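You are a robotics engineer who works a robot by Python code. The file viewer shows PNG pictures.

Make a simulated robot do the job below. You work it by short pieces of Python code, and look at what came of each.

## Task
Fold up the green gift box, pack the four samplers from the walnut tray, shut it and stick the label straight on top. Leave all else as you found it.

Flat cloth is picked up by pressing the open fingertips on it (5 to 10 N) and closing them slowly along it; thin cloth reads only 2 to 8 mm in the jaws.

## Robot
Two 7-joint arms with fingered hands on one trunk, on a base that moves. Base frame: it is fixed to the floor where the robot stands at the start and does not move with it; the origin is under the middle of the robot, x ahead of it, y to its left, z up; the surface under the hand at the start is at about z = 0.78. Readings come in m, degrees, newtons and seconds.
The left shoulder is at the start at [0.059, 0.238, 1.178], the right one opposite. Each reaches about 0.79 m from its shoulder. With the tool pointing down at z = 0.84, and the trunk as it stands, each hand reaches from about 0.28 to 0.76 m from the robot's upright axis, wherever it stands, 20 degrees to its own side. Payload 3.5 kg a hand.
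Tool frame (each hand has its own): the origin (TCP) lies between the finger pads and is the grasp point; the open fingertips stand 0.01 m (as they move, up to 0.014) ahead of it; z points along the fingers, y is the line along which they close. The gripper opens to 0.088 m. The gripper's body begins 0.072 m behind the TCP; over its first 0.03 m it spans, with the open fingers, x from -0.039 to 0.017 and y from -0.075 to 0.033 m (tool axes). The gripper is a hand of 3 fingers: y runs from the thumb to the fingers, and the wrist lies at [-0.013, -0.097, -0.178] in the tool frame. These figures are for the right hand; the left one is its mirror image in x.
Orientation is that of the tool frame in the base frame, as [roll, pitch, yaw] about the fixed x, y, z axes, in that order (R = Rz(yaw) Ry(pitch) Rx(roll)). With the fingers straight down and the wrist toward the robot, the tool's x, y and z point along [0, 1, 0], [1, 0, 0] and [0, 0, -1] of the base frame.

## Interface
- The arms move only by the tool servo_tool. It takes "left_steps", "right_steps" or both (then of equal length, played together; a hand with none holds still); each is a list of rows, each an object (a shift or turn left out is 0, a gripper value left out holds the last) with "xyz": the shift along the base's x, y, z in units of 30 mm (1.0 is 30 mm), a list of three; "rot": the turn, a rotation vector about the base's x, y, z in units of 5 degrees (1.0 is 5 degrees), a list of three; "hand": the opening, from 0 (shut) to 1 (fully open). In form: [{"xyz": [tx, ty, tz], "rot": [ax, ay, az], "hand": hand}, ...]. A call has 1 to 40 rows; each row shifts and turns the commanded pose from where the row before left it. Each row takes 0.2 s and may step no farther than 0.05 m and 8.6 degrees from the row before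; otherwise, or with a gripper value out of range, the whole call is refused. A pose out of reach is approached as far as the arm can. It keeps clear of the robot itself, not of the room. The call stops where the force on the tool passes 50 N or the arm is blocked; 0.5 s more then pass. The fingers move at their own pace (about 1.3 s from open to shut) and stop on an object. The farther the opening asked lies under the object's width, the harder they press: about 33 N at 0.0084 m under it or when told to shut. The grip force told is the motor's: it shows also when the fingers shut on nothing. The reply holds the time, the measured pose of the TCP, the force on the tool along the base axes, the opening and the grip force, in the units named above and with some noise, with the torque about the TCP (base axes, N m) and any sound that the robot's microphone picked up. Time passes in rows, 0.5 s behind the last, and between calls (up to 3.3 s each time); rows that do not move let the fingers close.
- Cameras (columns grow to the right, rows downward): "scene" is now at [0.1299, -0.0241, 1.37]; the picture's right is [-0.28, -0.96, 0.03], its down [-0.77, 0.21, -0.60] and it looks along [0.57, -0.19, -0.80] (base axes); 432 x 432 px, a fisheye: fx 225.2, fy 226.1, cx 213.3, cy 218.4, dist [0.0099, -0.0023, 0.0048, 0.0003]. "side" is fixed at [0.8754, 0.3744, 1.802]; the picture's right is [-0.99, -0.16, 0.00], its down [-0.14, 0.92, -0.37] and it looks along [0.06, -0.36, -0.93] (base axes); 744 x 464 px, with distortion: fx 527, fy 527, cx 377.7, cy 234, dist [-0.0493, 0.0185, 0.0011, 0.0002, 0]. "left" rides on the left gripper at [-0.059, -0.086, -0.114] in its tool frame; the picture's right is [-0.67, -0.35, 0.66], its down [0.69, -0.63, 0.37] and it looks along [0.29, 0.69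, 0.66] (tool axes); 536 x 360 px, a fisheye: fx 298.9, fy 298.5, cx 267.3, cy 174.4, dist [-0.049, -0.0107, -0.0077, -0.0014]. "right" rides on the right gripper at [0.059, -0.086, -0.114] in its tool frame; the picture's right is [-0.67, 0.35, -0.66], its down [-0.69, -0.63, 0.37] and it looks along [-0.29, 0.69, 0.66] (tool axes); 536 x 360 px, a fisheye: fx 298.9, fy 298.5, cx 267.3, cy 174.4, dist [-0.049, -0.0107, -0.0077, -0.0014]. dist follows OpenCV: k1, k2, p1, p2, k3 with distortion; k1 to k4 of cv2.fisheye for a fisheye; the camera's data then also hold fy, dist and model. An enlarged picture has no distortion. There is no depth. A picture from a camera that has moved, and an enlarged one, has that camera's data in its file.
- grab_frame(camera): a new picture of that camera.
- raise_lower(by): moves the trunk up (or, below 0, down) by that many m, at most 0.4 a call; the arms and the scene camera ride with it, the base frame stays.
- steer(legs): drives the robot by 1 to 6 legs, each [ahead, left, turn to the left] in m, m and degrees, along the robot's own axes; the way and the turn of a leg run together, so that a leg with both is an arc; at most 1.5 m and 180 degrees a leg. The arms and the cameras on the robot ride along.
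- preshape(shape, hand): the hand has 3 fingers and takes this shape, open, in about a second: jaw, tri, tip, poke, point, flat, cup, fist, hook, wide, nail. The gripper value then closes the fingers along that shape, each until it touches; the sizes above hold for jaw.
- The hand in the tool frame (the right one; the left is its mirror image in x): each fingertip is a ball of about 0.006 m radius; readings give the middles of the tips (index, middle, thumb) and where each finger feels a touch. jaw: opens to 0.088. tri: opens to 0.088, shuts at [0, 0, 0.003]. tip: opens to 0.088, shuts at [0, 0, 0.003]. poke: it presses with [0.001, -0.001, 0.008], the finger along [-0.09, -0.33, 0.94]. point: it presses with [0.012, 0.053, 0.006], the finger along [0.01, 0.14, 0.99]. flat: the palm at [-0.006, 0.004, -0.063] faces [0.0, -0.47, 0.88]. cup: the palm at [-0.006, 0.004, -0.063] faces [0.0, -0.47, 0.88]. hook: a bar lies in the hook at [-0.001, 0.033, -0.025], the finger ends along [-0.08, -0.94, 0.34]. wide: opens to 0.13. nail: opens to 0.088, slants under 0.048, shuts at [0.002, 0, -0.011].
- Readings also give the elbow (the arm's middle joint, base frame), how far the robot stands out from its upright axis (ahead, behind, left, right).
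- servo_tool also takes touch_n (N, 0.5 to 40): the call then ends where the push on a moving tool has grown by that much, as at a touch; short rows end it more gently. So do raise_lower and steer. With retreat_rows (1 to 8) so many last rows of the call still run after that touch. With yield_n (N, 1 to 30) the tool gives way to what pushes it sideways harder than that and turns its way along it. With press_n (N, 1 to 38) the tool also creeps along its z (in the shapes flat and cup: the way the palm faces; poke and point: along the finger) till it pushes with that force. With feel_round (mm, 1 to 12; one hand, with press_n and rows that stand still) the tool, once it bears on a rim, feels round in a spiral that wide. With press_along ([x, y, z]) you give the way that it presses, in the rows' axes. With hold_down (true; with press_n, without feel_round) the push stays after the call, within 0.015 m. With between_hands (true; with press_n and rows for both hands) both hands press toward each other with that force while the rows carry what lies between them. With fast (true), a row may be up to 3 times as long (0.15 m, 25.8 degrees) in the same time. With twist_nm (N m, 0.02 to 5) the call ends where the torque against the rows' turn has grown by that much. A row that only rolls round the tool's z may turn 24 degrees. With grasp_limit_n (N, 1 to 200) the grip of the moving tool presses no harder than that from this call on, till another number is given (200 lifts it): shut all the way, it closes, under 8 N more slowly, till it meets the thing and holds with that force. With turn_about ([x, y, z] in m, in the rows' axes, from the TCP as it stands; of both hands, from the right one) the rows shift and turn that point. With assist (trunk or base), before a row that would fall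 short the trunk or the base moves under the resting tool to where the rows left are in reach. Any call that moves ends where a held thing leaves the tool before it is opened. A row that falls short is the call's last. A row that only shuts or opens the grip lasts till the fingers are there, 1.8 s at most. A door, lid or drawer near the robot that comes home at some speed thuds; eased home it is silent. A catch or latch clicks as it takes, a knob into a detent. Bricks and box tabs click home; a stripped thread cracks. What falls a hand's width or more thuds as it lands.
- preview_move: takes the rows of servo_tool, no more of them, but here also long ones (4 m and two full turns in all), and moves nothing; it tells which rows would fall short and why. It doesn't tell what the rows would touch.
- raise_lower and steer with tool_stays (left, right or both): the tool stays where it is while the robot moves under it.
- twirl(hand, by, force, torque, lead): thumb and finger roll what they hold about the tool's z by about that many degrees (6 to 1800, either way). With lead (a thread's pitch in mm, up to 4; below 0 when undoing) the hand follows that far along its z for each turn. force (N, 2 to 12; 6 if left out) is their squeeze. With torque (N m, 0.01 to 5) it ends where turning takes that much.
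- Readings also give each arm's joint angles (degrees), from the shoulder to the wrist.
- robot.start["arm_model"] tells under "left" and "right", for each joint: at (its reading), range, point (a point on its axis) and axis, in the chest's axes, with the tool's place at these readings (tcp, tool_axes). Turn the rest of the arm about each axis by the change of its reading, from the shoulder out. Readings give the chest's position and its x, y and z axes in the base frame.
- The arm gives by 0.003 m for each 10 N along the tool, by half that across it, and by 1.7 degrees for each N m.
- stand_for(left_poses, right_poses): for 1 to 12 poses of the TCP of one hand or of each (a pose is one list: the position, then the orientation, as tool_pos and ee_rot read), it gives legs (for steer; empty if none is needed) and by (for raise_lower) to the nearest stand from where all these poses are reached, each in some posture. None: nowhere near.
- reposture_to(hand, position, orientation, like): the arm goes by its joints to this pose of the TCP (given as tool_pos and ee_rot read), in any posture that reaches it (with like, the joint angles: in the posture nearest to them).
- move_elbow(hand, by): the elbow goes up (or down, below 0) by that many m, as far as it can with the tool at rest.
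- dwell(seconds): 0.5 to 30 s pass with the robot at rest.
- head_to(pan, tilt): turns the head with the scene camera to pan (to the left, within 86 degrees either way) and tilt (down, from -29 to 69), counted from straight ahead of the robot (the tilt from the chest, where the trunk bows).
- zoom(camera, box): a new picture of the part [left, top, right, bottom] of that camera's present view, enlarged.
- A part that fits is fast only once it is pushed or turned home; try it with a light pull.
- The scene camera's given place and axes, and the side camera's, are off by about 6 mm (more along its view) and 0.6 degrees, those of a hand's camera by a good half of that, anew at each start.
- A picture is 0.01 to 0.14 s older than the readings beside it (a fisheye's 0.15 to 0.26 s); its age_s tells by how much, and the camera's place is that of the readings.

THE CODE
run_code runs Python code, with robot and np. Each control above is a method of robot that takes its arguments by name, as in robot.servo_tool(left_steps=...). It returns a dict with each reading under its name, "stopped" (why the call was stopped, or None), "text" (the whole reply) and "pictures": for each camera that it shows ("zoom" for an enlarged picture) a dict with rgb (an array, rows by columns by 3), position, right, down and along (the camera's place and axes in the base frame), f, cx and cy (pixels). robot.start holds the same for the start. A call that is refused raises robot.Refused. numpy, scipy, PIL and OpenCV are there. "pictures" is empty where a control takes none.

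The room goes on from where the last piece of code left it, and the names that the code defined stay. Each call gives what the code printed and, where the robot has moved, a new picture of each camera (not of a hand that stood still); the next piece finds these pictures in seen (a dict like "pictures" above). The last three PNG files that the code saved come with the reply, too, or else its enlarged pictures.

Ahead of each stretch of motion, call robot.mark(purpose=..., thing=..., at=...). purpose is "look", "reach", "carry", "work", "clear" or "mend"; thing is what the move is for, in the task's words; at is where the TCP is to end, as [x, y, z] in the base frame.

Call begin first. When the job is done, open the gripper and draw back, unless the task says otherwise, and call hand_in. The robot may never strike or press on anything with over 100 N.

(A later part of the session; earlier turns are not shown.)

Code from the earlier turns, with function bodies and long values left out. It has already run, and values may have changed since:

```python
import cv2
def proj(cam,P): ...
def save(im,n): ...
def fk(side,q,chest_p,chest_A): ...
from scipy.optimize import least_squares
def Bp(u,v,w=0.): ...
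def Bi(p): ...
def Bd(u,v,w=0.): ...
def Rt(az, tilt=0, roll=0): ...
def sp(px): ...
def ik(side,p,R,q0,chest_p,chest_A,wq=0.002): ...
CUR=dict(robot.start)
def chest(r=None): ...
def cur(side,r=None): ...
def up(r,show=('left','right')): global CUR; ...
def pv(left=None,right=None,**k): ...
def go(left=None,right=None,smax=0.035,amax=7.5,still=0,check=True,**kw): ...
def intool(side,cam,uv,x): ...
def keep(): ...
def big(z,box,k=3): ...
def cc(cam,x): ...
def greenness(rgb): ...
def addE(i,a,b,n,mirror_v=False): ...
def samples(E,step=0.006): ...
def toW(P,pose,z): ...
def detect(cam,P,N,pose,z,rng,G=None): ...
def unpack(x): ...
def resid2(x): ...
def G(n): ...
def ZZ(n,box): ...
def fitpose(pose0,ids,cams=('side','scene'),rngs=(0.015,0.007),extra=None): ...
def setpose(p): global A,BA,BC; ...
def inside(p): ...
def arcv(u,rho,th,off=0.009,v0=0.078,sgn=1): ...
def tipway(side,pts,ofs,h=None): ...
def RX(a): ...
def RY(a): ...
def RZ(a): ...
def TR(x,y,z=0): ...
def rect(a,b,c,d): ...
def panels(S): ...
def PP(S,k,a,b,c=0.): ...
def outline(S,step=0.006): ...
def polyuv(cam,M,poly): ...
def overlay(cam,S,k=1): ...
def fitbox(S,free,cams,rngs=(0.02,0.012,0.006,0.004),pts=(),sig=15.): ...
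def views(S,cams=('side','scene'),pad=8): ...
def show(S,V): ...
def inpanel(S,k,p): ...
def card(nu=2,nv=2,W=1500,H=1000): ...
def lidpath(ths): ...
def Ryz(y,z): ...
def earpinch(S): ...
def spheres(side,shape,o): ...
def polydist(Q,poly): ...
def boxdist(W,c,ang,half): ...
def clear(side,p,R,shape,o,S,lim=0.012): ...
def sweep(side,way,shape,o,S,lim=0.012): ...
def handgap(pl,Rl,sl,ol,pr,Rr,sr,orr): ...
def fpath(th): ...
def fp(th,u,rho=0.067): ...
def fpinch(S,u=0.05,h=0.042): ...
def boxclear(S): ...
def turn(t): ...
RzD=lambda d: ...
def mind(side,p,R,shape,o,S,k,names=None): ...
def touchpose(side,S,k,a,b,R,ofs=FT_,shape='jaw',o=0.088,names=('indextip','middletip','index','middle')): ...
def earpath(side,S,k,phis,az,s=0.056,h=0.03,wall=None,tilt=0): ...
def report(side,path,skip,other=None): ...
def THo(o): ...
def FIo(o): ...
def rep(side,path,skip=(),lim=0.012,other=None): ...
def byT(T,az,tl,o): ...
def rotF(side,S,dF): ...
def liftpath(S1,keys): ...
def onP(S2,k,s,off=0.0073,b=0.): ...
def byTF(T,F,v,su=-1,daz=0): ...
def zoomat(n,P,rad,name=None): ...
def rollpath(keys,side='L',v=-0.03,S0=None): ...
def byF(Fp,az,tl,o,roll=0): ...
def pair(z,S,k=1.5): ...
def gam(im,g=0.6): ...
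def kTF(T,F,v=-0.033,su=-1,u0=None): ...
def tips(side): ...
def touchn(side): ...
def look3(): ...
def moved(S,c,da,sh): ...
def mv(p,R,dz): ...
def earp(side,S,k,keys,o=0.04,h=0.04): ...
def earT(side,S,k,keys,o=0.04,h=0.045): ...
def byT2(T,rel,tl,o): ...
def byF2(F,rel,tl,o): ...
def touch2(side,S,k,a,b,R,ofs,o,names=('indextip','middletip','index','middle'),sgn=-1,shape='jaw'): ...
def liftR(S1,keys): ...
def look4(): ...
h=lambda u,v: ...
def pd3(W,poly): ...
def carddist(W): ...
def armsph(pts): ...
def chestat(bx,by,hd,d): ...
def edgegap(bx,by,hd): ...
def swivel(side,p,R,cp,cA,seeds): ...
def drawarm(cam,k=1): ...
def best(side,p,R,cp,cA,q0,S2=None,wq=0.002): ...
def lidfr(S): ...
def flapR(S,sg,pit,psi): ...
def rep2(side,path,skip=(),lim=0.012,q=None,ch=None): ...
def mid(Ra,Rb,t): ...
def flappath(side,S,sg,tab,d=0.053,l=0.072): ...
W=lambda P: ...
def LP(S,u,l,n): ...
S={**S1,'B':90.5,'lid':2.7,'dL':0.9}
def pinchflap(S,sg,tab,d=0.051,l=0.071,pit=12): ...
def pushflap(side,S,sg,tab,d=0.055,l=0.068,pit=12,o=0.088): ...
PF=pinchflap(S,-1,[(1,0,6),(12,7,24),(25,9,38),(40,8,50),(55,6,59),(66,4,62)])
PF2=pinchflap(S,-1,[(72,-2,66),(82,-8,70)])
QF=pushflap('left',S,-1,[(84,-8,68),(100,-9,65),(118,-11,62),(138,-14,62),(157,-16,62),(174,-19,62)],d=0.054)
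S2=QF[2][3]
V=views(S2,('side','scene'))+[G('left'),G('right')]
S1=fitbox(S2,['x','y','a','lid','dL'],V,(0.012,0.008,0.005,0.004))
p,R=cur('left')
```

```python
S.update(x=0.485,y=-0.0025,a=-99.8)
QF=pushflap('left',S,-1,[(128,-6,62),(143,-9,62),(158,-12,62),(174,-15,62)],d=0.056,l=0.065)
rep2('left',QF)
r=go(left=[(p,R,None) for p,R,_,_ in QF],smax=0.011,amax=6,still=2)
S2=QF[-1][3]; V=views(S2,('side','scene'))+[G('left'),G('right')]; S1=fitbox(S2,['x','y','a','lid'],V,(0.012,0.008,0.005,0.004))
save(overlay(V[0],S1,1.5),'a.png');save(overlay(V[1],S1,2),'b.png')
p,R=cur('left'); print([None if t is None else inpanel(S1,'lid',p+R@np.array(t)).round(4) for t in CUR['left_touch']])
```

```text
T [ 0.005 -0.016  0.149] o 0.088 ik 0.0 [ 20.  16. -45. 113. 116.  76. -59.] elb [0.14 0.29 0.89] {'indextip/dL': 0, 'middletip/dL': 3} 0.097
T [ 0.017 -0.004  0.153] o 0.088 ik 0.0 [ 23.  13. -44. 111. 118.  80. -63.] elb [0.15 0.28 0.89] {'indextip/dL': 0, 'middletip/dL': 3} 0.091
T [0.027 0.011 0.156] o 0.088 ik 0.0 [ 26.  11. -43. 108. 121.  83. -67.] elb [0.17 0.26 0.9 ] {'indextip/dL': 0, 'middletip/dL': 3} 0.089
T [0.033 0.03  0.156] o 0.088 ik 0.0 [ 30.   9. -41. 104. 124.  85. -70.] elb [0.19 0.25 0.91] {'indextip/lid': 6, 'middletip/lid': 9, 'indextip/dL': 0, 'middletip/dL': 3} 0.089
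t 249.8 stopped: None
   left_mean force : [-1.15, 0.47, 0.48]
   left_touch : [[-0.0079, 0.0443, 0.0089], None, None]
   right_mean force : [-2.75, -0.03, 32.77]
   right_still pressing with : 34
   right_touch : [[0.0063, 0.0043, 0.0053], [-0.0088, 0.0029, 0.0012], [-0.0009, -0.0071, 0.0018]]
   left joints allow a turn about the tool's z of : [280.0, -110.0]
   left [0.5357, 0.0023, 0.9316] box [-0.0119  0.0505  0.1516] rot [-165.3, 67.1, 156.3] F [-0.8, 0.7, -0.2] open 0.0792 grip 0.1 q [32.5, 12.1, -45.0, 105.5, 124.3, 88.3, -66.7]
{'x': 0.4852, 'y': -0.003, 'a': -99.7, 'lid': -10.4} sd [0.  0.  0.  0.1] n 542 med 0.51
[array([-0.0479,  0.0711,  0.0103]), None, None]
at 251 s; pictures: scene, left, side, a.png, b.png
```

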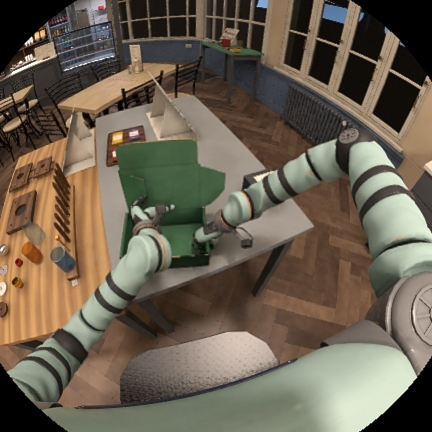

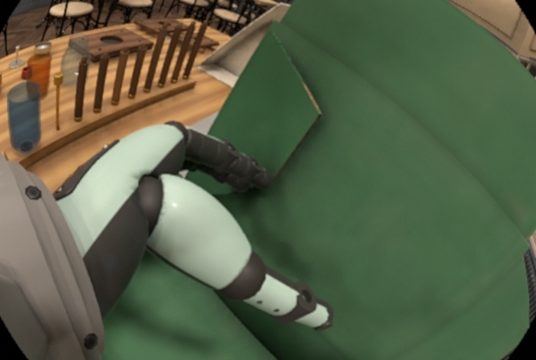

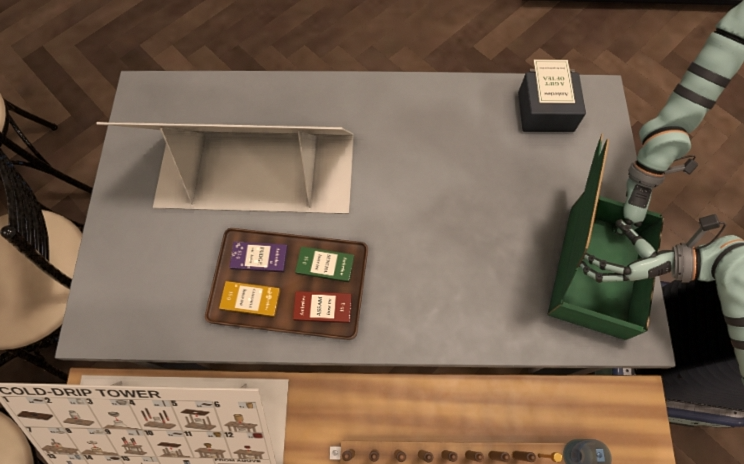

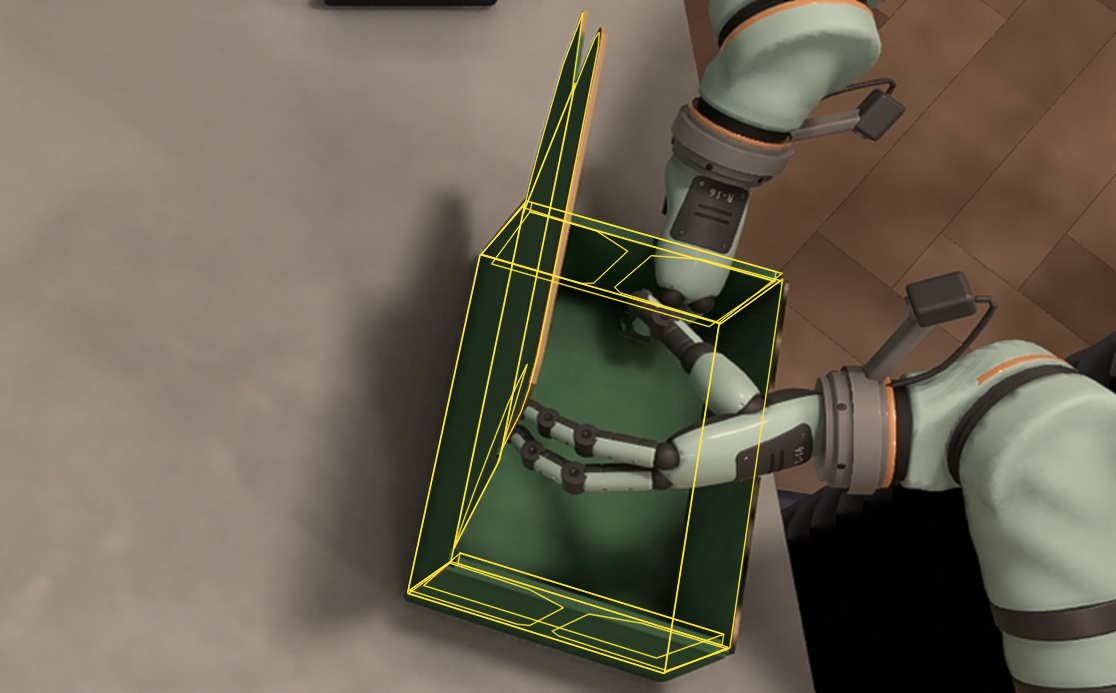

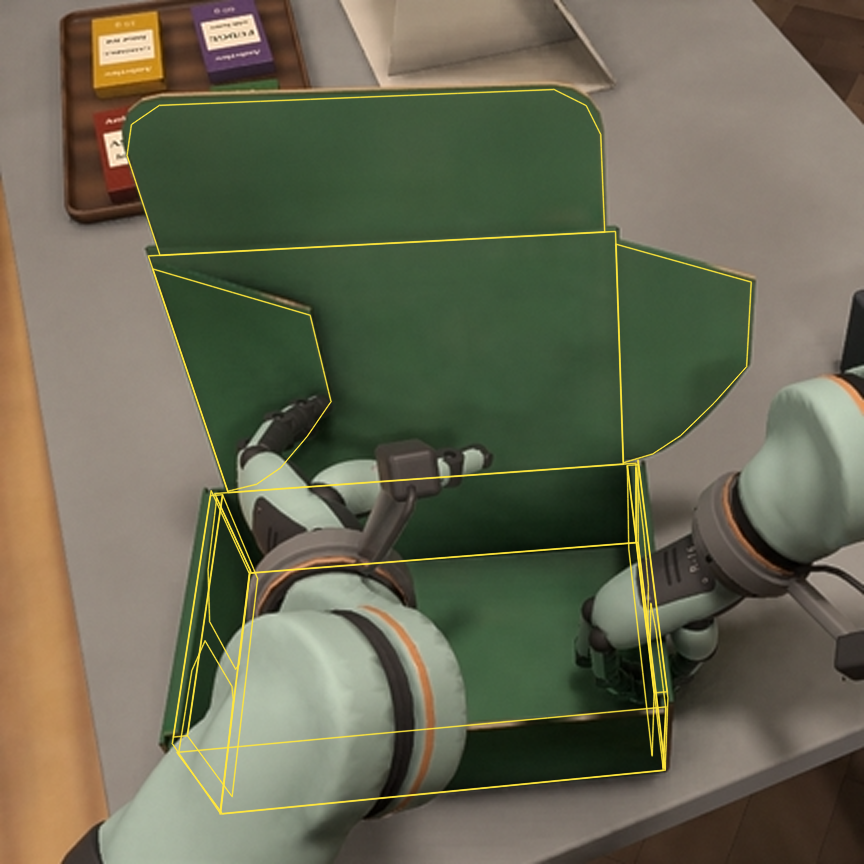

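```python
S.update(x=0.4852,y=-0.0028,a=-99.7,dL=88,lid=1.0); setpose([S['x'],S['y'],np.radians(S['a'])])
HV_=S['a']+90
p,R=cur('left'); Rtop=Rt(HV_,12)
w=[(p+Bd(0.012,-0.03,0.006),R,0.07,S),(Bp(0.0,-0.025,0.21),mid(R,Rtop,0.35),0.05,S),(Bp(-0.005,-0.005,0.29),mid(R,Rtop,0.8),0.04,S),(Bp(-0.01,0.04,0.33),Rtop,0.04,S)]
rep2('left',w); sweep('left',W(w),'jaw',0.07,S,0.012); pv(left=W(w))
```

```text
T [0.035 0.001 0.161] o 0.07 ik 0.0 [ 30.  11. -47. 110. 120.  93. -70.] elb [0.19 0.26 0.91] {} 0.081
T [ 0.022 -0.046  0.204] o 0.05 ik 0.0 [  43.   23.  -51.  127.  130.  117. -106.] elb [0.25 0.31 0.96] {} 0.115
T [ 0.001 -0.029  0.282] o 0.04 ik 0.0 [  70.   31.  -47.  121.  162.  126. -141.] elb [0.34 0.31 1.09] {} 0.17
T [-0.01   0.015  0.323] o 0.04 ik 0.001 [  75.   24.  -38.  106.  163.  129. -171.] elb [0.35 0.27 1.11] {} 0.203
left {'index/lid': (5, np.float64(0.0)), 'indextip/lid': (-4, np.float64(0.0)), 'middle/lid': (11, np.float64(0.0)), 'middletip/lid': (1, np.float64(0.0))}
every row is in reach
left fingertips at the last pose, as now bent (base frame): [[0.572, -0.013, 1.117], [0.577, 0.0, 1.116], [0.479, 0.008, 1.098]]
at 253 s; pictures: scene, side
```

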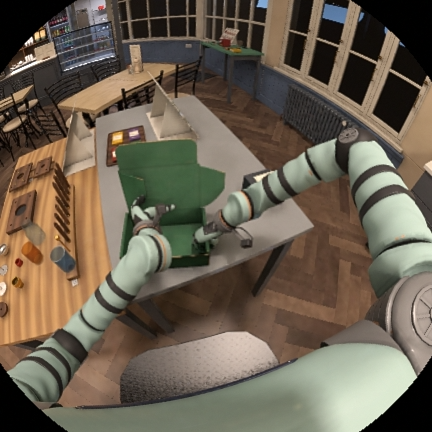

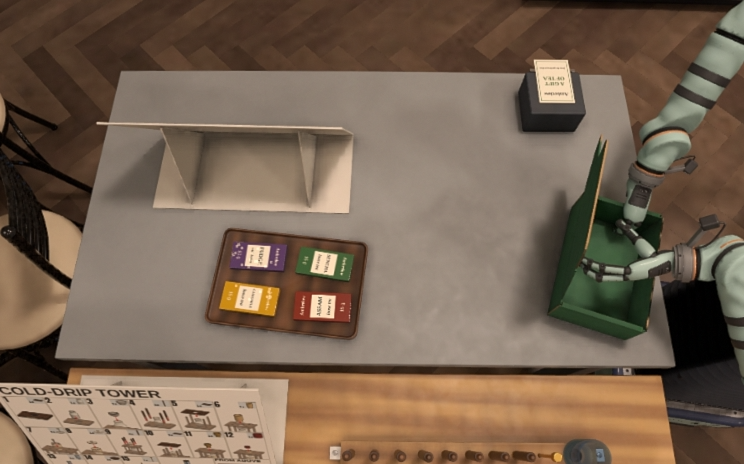

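```python
p,R=cur('left'); Rw=Rt(S['a'],0); uw=-0.1175; vw=-0.044
w=[(p+Bd(0.004,-0.035,0.004),R,0.06,S),(Bp(-0.03,-0.035,0.155),mid(R,Rw,0.2),0.04,S),(Bp(-0.075,-0.055,0.145),mid(R,Rw,0.55),0.03,S),(Bp(uw+0.005,vw-0.003,0.115),mid(R,Rw,0.93),0.03,S),(Bp(uw,vw,0.095),Rw,0.03,S),(Bp(uw,vw,0.02),Rw,0.03,S)]
rep2('left',w); sweep('left',W(w[:5]),'jaw',0.05,S,0.012); pv(left=W(w))
```

```text
T [ 0.023 -0.001  0.159] o 0.06 ik 0.0 [ 29.  13. -47. 112. 120.  93. -70.] elb [0.18 0.27 0.9 ] {} 0.089
T [-0.014 -0.055  0.149] o 0.04 ik 0.0 [ 29.  38. -53. 125. 141.  68. -72.] elb [0.18 0.39 0.95] {} 0.115
T [-0.081 -0.073  0.135] o 0.03 ik 0.0 [ 61.  68. -80. 118. 162.   9. -64.] elb [0.24 0.47 1.13] {} 0.157
T [-0.133 -0.05   0.111] o 0.03 ik 0.0 [ 86.  59. -99.  96. 151. -42. -59.] elb [0.3  0.41 1.2 ] {} 0.167
T [-0.138 -0.044  0.094] o 0.03 ik 0.0 [  87.   55. -101.   91.  148.  -48.  -62.] elb [0.32 0.39 1.19] {'indextip/sL': 10, 'middletip/sL': 10, 'indextip/iL': 10, 'middletip/iL': 10} 0.161
T [-0.138 -0.044  0.019] o 0.03 ik 0.0 [  79.   48. -100.   83.  146.  -45.  -69.] elb [0.32 0.38 1.14] {'indextip/base': 8, 'middletip/base': 8, 'palm/eFL': -4, 'index/eFL': 7, 'middle/eFL': 7, 'palm/oL': -9, 'index/oL': 8, 'middle/oL': 8, 'thumbtip/oL': 11, 'palm/sL': -13, 'index/sL': 3, 'middle/sL': 3, 'palm/iL': -13, 'index/iL': 2, 'indextip/iL': 7, 'middle/iL': 2, 'middletip/iL': 7, 'indextip/table': 11, 'middletip/table': 11, 'thumbtip/table': 12} 0.144
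left {'index/lid': (10, np.float64(0.0)), 'indextip/lid': (0, np.float64(0.0)), 'middletip/lid': (6, np.float64(0.0))}
every row is in reach
left fingertips at the last pose, as now bent (base frame): [[0.451, 0.082, 0.795], [0.462, 0.069, 0.796], [0.47, 0.17, 0.798]]
at 255 s; pictures: scene, side
```

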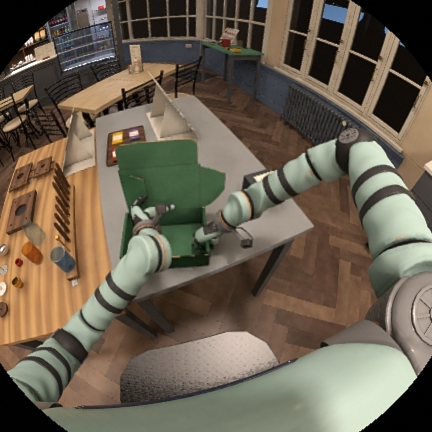

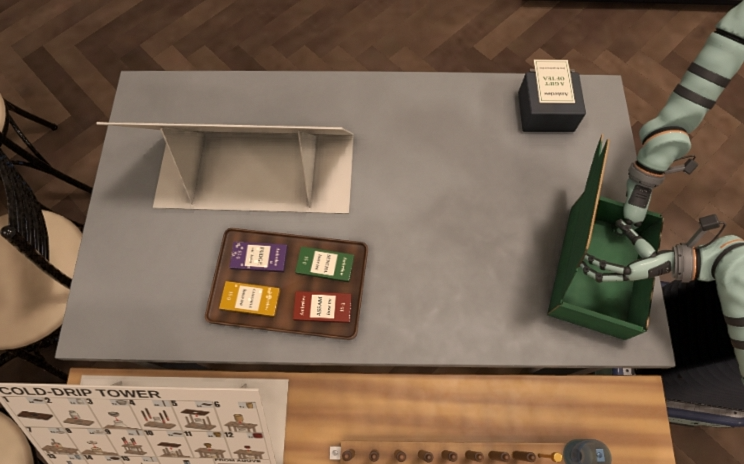

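```python
cp,cA=chest(); q0=np.array(CUR['left_joint angles']); q1=ik('left',Bp(uw,vw,0.10),Rw,[52,42,-54,84,120,-82,-40],cp,cA)[0]; print(q1.round(0))
Rj=lambda t: fk('left',q0+(q1-q0)*t,cp,cA)[1]
print([Bi(fk('left',q0+(q1-q0)*t,cp,cA)[0]).round(3) for t in (0,.2,.4,.6,.8,1)])
w=[(p+Bd(0.0,-0.04,0.004),Rj(0.08),0.06,S),(Bp(-0.03,-0.035,0.155),Rj(0.25),0.04,S),(Bp(-0.06,-0.04,0.148),Rj(0.45),0.03,S),(Bp(-0.085,-0.044,0.138),Rj(0.65),0.03,S),(Bp(uw+0.01,vw,0.12),Rj(0.85),0.03,S),(Bp(uw,vw,0.098),Rw,0.03,S)]
rep2('left',w); sweep('left',W(w),'jaw',0.05,S,0.012); pv(left=W(w))
```

```text
[ 56.  48. -51.  91. 121. -82. -34.]
[array([-0.012,  0.047,  0.154]), array([0.014, 0.074, 0.223]), array([0.053, 0.056, 0.244]), array([0.062, 0.016, 0.208]), array([ 0.006, -0.021,  0.144]), array([-0.118, -0.044,  0.1  ])]
T [ 0.017 -0.01   0.152] o 0.06 ik 0.0 [ 27.  20. -51. 112. 117.  78. -61.] elb [0.17 0.31 0.91] {} 0.088
T [-0.015 -0.052  0.142] o 0.04 ik 0.0 [ 26.  38. -60. 115. 100.  55. -38.] elb [0.16 0.4  0.94] {} 0.111
T [-0.058 -0.052  0.131] o 0.03 ik 0.0 [ 45.  56. -77. 106.  67.  46.  -3.] elb [0.22 0.45 1.04] {} 0.146
T [-0.095 -0.053  0.121] o 0.03 ik 0.0 [  71.   63. -100.   98.   36.   46.   22.] elb [0.27 0.45 1.14] {} 0.164
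T [-0.126 -0.048  0.11 ] o 0.03 ik 0.0 [  98.   56. -126.   93.   15.   43.   38.] elb [0.31 0.39 1.23] {} 0.171
T [-0.138 -0.044  0.097] o 0.03 ik 0.0 [ 112.   41. -142.   91.    7.   40.   50.] elb [0.34 0.31 1.28] {} 0.162
left {'index/lid': (10, np.float64(0.0)), 'indextip/lid': (0, np.float64(0.0)), 'middletip/lid': (6, np.float64(0.0))}
every row is in reach
left fingertips at the last pose, as now bent (base frame): [[0.45, 0.08, 0.873], [0.462, 0.069, 0.874], [0.47, 0.17, 0.876]]
at 257 s; pictures: scene, side
```

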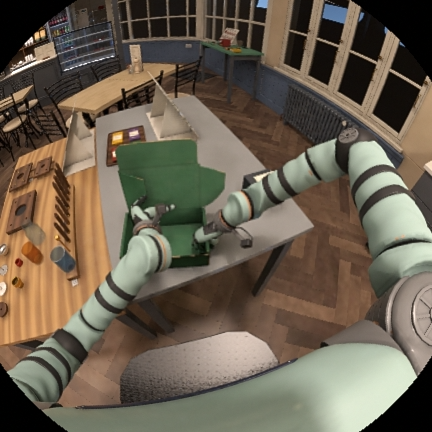

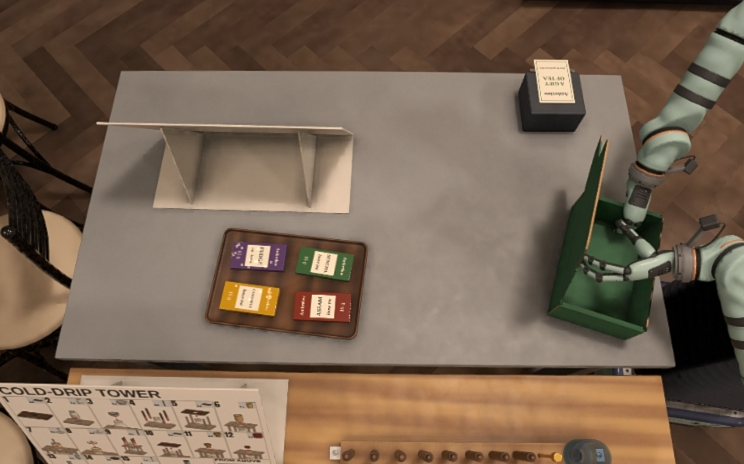

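```python
def wristblend(side,q0,q1,pts_t,ch=None):
    cp,cA=ch or chest(); out=[]
    for P,t in pts_t:
        qi=q0+(q1-q0)*t
        o=least_squares(lambda x:np.r_[(fk(side,np.r_[x,qi[4:]],cp,cA)[0]-P)*1000,(x-qi[:4])*0.05],qi[:4]); q=np.r_[o.x,qi[4:]]
        out.append((P,fk(side,q,cp,cA)[1],q))
    return out
B_=wristblend('left',q0,q1,[(p+Bd(0.0,-0.04,0.004),0.04),(Bp(-0.03,-0.035,0.157),0.2),(Bp(-0.06,-0.042,0.152),0.4),(Bp(-0.085,-0.046,0.142),0.6),(Bp(uw+0.01,vw,0.122),0.82)])
for b in B_: print(b[2].round(0))
w=[(P,R_,o,S) for (P,R_,_),o in zip(B_,(0.06,0.04,0.03,0.03,0.03))]+[(Bp(uw,vw,0.098),Rw,0.03,S)]
rep2('left',w); sweep('left',W(w),'jaw',0.04,S,0.012)
```

```text
[ 26.  17. -47. 114. 124.  81. -65.]
[ 19.  31. -49. 121. 124.  54. -60.]
[ 22.  48. -46. 117. 123.  20. -54.]
[ 33.  58. -47. 111. 122. -14. -47.]
[ 47.  57. -50. 101. 122. -51. -40.]
T [ 0.017 -0.01   0.157] o 0.06 ik 0.0 [ 27.  18. -48. 114. 124.  83. -64.] elb [0.17 0.3  0.91] {} 0.091
T [-0.013 -0.053  0.149] o 0.04 ik 0.0 [ 23.  35. -54. 121. 121.  59. -56.] elb [0.15 0.39 0.93] {} 0.113
T [-0.056 -0.057  0.138] o 0.03 ik 0.0 [ 28.  52. -54. 117. 114.  27. -44.] elb [0.17 0.45 0.99] {} 0.148
T [-0.094 -0.058  0.127] o 0.03 ik 0.0 [ 34.  59. -48. 111. 124. -13. -48.] elb [0.18 0.47 1.03] {} 0.164
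T [-0.126 -0.05   0.114] o 0.03 ik 0.0 [ 52.  60. -58. 101. 127. -45. -45.] elb [0.24 0.46 1.09] {} 0.171
T [-0.138 -0.044  0.097] o 0.03 ik 0.0 [ 66.  53. -68.  91. 128. -68. -42.] elb [0.29 0.41 1.11] {} 0.162
left {'index/lid': (12, np.float64(0.0)), 'indextip/lid': (2, np.float64(0.0)), 'middletip/lid': (8, np.float64(0.0))}
at 257 s; pictures: none, as the robot has not moved
```

```python
robot.mark(purpose='reach',thing='left side wall of the gift box',at=Bp(uw,vw,0.011).tolist())
r=go(left=W(w),smax=0.03,amax=7.5)
V=views(S,('side','scene'))+[G('left'),G('right')]; S1=fitbox(S,['lid','dL'],V,(0.015,0.01,0.006)); S1=fitbox(S1,['x','y','a','B','lid','dL'],V,(0.006,0.005,0.004))
save(overlay(V[0],S1,1.5),'a.png');save(overlay(V[1],S1,2),'b.png');save(overlay(V[2],S1,2),'c.png')
```

```text
t 262.1 stopped: None
   right_still pressing with : 34
   right_touch : [[0.0063, 0.0028, 0.004], [-0.0088, 0.0026, 0.0009], [-0.0009, -0.0078, 0.0014]]
   left joints allow a turn about the tool's z of : [210.0, -140.0]
   left [0.4627, 0.1187, 0.8768] box [-0.116  -0.0426  0.0968] rot [-179.8, -0.3, -10.0] F [0.3, 0.9, -0.4] open 0.0294 grip 0.0 q [61.9, 51.9, -61.8, 92.6, 124.1, -72.5, -38.2]
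{'lid': -2.9, 'dL': 102.9} sd [0.  0.2] n 810 med 1.19
{'x': 0.4861, 'y': -0.0033, 'a': -100.1, 'B': 90.2, 'lid': -2.4, 'dL': 101.9} sd [0.  0.  0.  0.2 0.2 0.3] n 696 med 0.7
at 262 s; pictures: scene, left, side, a.png, b.png, c.png
```

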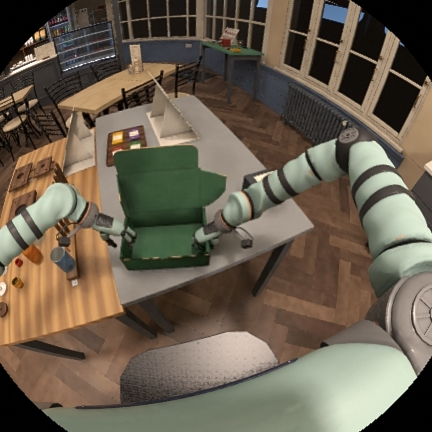

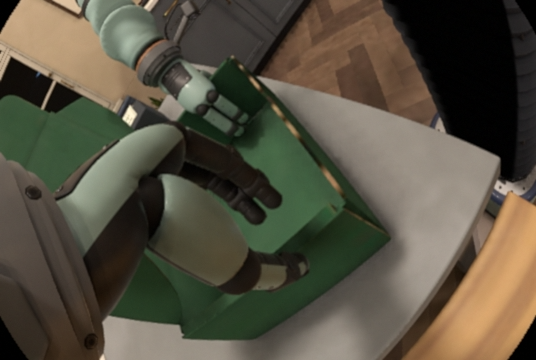

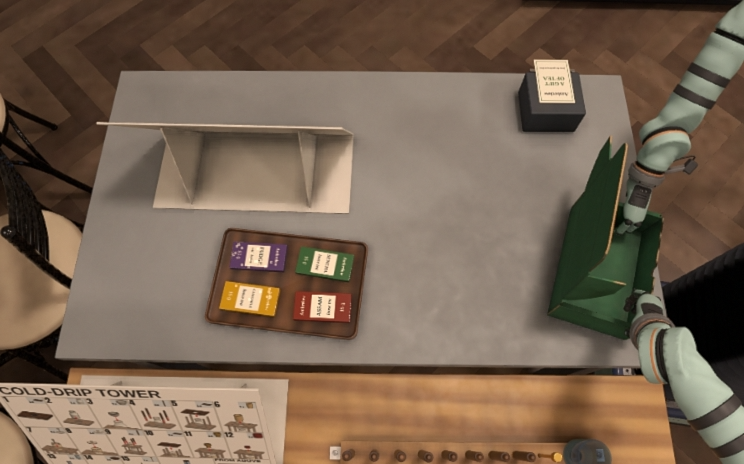

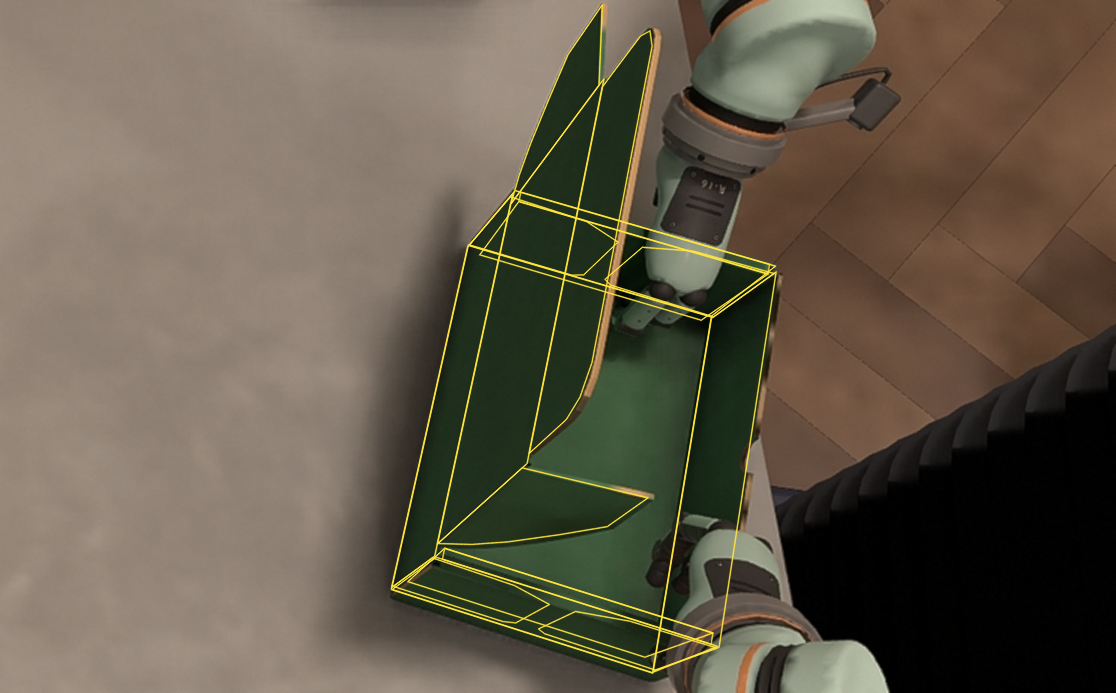

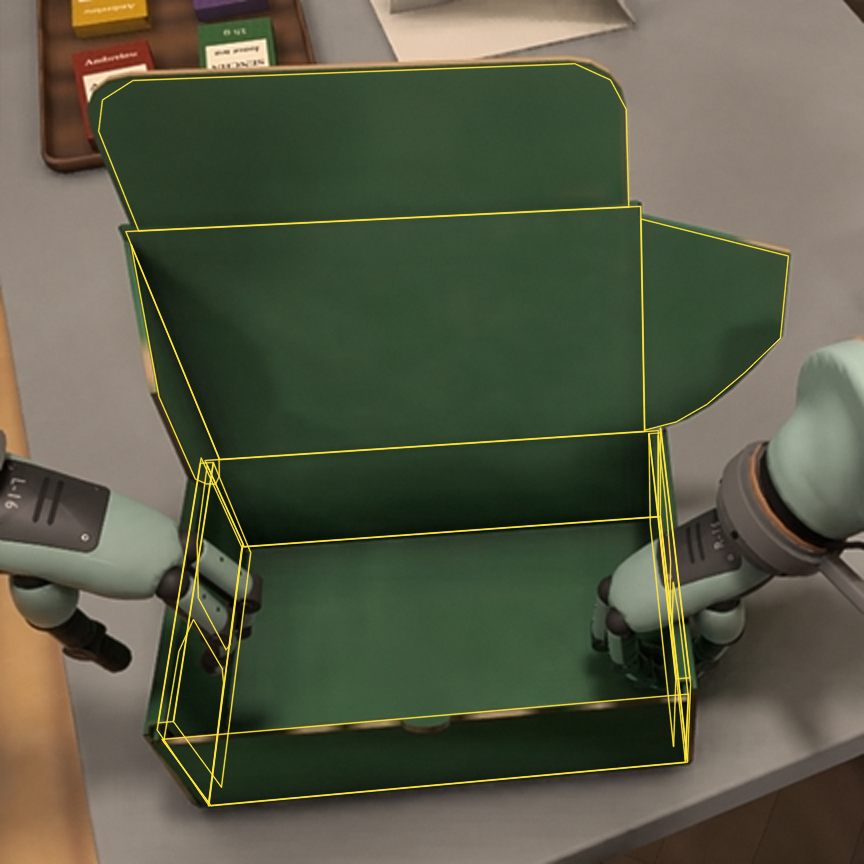

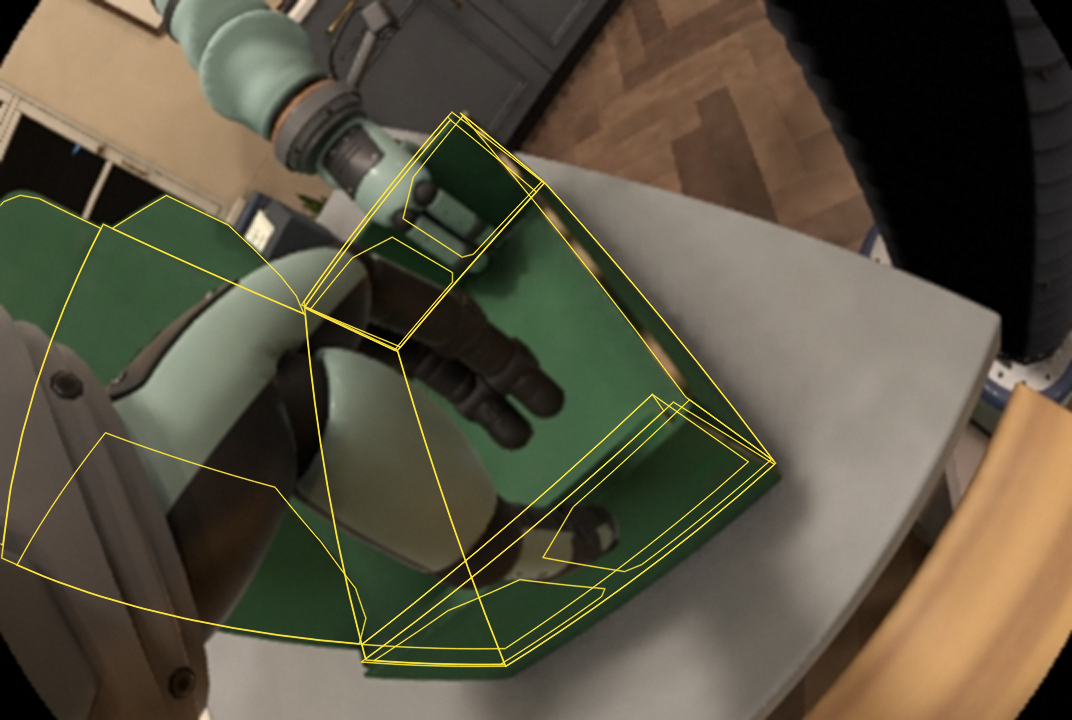

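```python
S={**S1}; setpose([S['x'],S['y'],np.radians(S['a'])]); Rw=Rt(S['a'],0)
r=go(left=[(Bp(-0.1172,-0.0435,0.06),Rw,0.024/0.088),(Bp(-0.1172,-0.0435,0.017),Rw,0.022/0.088)],smax=0.025)
r=up(robot.servo_tool(left_steps=[{'hand':0.0}],grasp_limit_n=25),['left'])
r=up(robot.servo_tool(left_steps=[{},{},{}],press_n=32,hold_down=True)); print(tips('left'))
```

```text
t 263.4 stopped: None
   right_still pressing with : 34
   right_touch : [[0.0066, 0.0034, 0.0035], [-0.0089, 0.0026, 0.0017], [-0.0006, -0.0064, 0.0017]]
   left joints allow a turn about the tool's z of : [200.0, -180.0]
   left [0.4634, 0.1208, 0.7986] box [-0.1182 -0.0441  0.0186] rot [179.6, -0.2, -10.0] F [0.2, -0.1, 0.7] open 0.0201 grip 0.0 q [55.8, 45.6, -63.5, 82.7, 120.4, -67.8, -48.9]
t 264.7 stopped: None
   left_mean force : [0.06, -0.41, 0.27]
   left_touch : [[-0.0043, 0.0004, 0.0036], [0.0092, 0.0007, 0.0031], [-0.0004, -0.0077, 0.0029]]
   right_mean force : [-2.33, 0.56, 32.68]
   right_still pressing with : 34
   right_touch : [[0.0063, 0.0029, 0.0042], [-0.0089, 0.0021, 0.001], [-0.001, -0.007, 0.0025]]
   left joints allow a turn about the tool's z of : [200.0, -180.0]
   left [0.4635, 0.1203, 0.799] box [-0.1177 -0.0439  0.019 ] rot [179.8, -0.2, -9.9] F [-0.2, 0.0, -0.2] open 0.0009 grip 24.7 q [55.8, 45.7, -63.5, 82.9, 120.3, -67.8, -48.7]
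t 265.6 stopped: None
   left_mean force : [-1.24, 2.04, 16.2]
   left_still pressing with : 32
   left_touch : [[-0.0053, -0.0001, 0.0036], [0.0122, -0.0001, 0.0017], [0.0013, -0.0096, 0.0032]]
   right_mean force : [0.91, 0.3, 31.31]
   right_still pressing with : 34
   right_touch : [[0.0053, 0.0024, 0.0043], [-0.0086, 0.0019, 0.0011], [-0.0007, -0.0079, 0.0019]]
   left joints allow a turn about the tool's z of : [190.0, -180.0]
   left [0.4636, 0.1194, 0.7932] box [-0.1168 -0.0437  0.0132] rot [179.7, -0.4, -9.8] F [-0.3, 1.8, 26.0] open 0.0 grip 24.6 q [55.3, 45.0, -63.3, 81.8, 120.0, -67.5, -49.6]
   right [0.4403, -0.1086, 0.7913] box [ 0.1117 -0.0266  0.0113] rot [-179.5, 0.0, 168.7] F [2.0, -0.9, 35.4] open 0.0075 grip 24.8 q [90.4, 47.8, -121.5, 96.7, -39.1, 9.6, 112.9]
[[-0.1141 -0.0482  0.0093]
 [-0.1126 -0.0324  0.0117]
 [-0.1292 -0.0425  0.0106]]
at 266 s; pictures: scene, left, side
```

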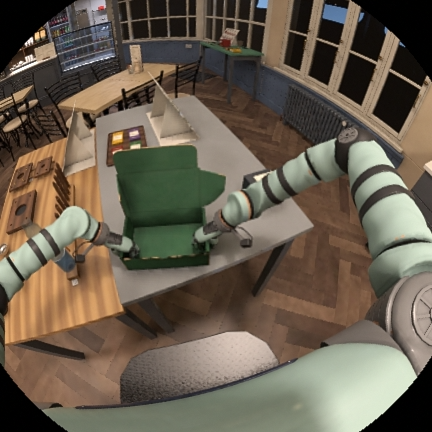

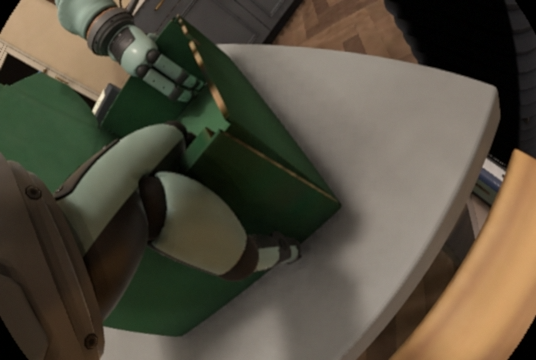

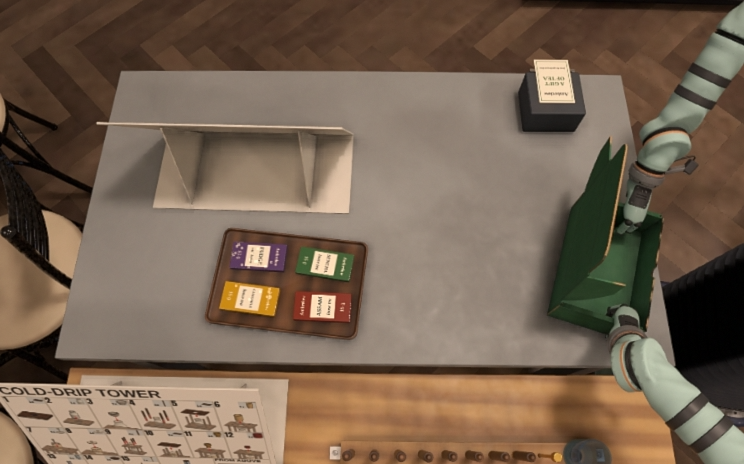

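```python
za=zoomat('scene',PP(S,'lid',0,0.17),0.15); zb=zoomat('side',PP(S,'lid',0,0.17),0.15)
save(cv2.resize(za['rgb'],None,fx=2.5,fy=2.5,interpolation=cv2.INTER_CUBIC),'a.png'); save(cv2.resize(zb['rgb'],None,fx=2,fy=2,interpolation=cv2.INTER_CUBIC),'b.png'); print(za['rgb'].shape,zb['rgb'].shape)
def rectify(cam,S,k,a0,a1,b0,b1,res=0.0004,c=0.):
    M=panels(S)[k][0]; X,Y=np.meshgrid(np.arange(a0,a1,res),np.arange(b1,b0,-res)); P=(np.stack([X.ravel(),Y.ravel(),np.full(X.size,c),np.ones(X.size)],1)@M.T)[:,:3]
    uv=proj(cam,P).astype(np.float32); im=cv2.remap(np.ascontiguousarray(cam['rgb']),uv[:,0].reshape(X.shape),uv[:,1].reshape(X.shape),cv2.INTER_CUBIC)
    for b in np.arange(np.ceil(b0/0.01)*0.01,b1,0.01): r_=int(round((b1-b)/res)); im[min(r_,im.shape[0]-1),::10]=(255,255,0); cv2.putText(im,'%.2f'%b,(2,r_),0,0.35,(255,255,255),1)
    for a in np.arange(np.ceil(a0/0.01)*0.01,a1,0.01): c_=int(round((a-a0)/res)); im[:8,min(c_,im.shape[1]-1)]=(255,255,0)
    return im
save(gam(rectify(za,S,'lid',-0.13,0.19,0.10,0.24,0.0003,0.00125),0.7),'c.png')
```

```text
(432, 432, 3) (462, 744, 3)
at 266 s; pictures: a.png, b.png, c.png
```

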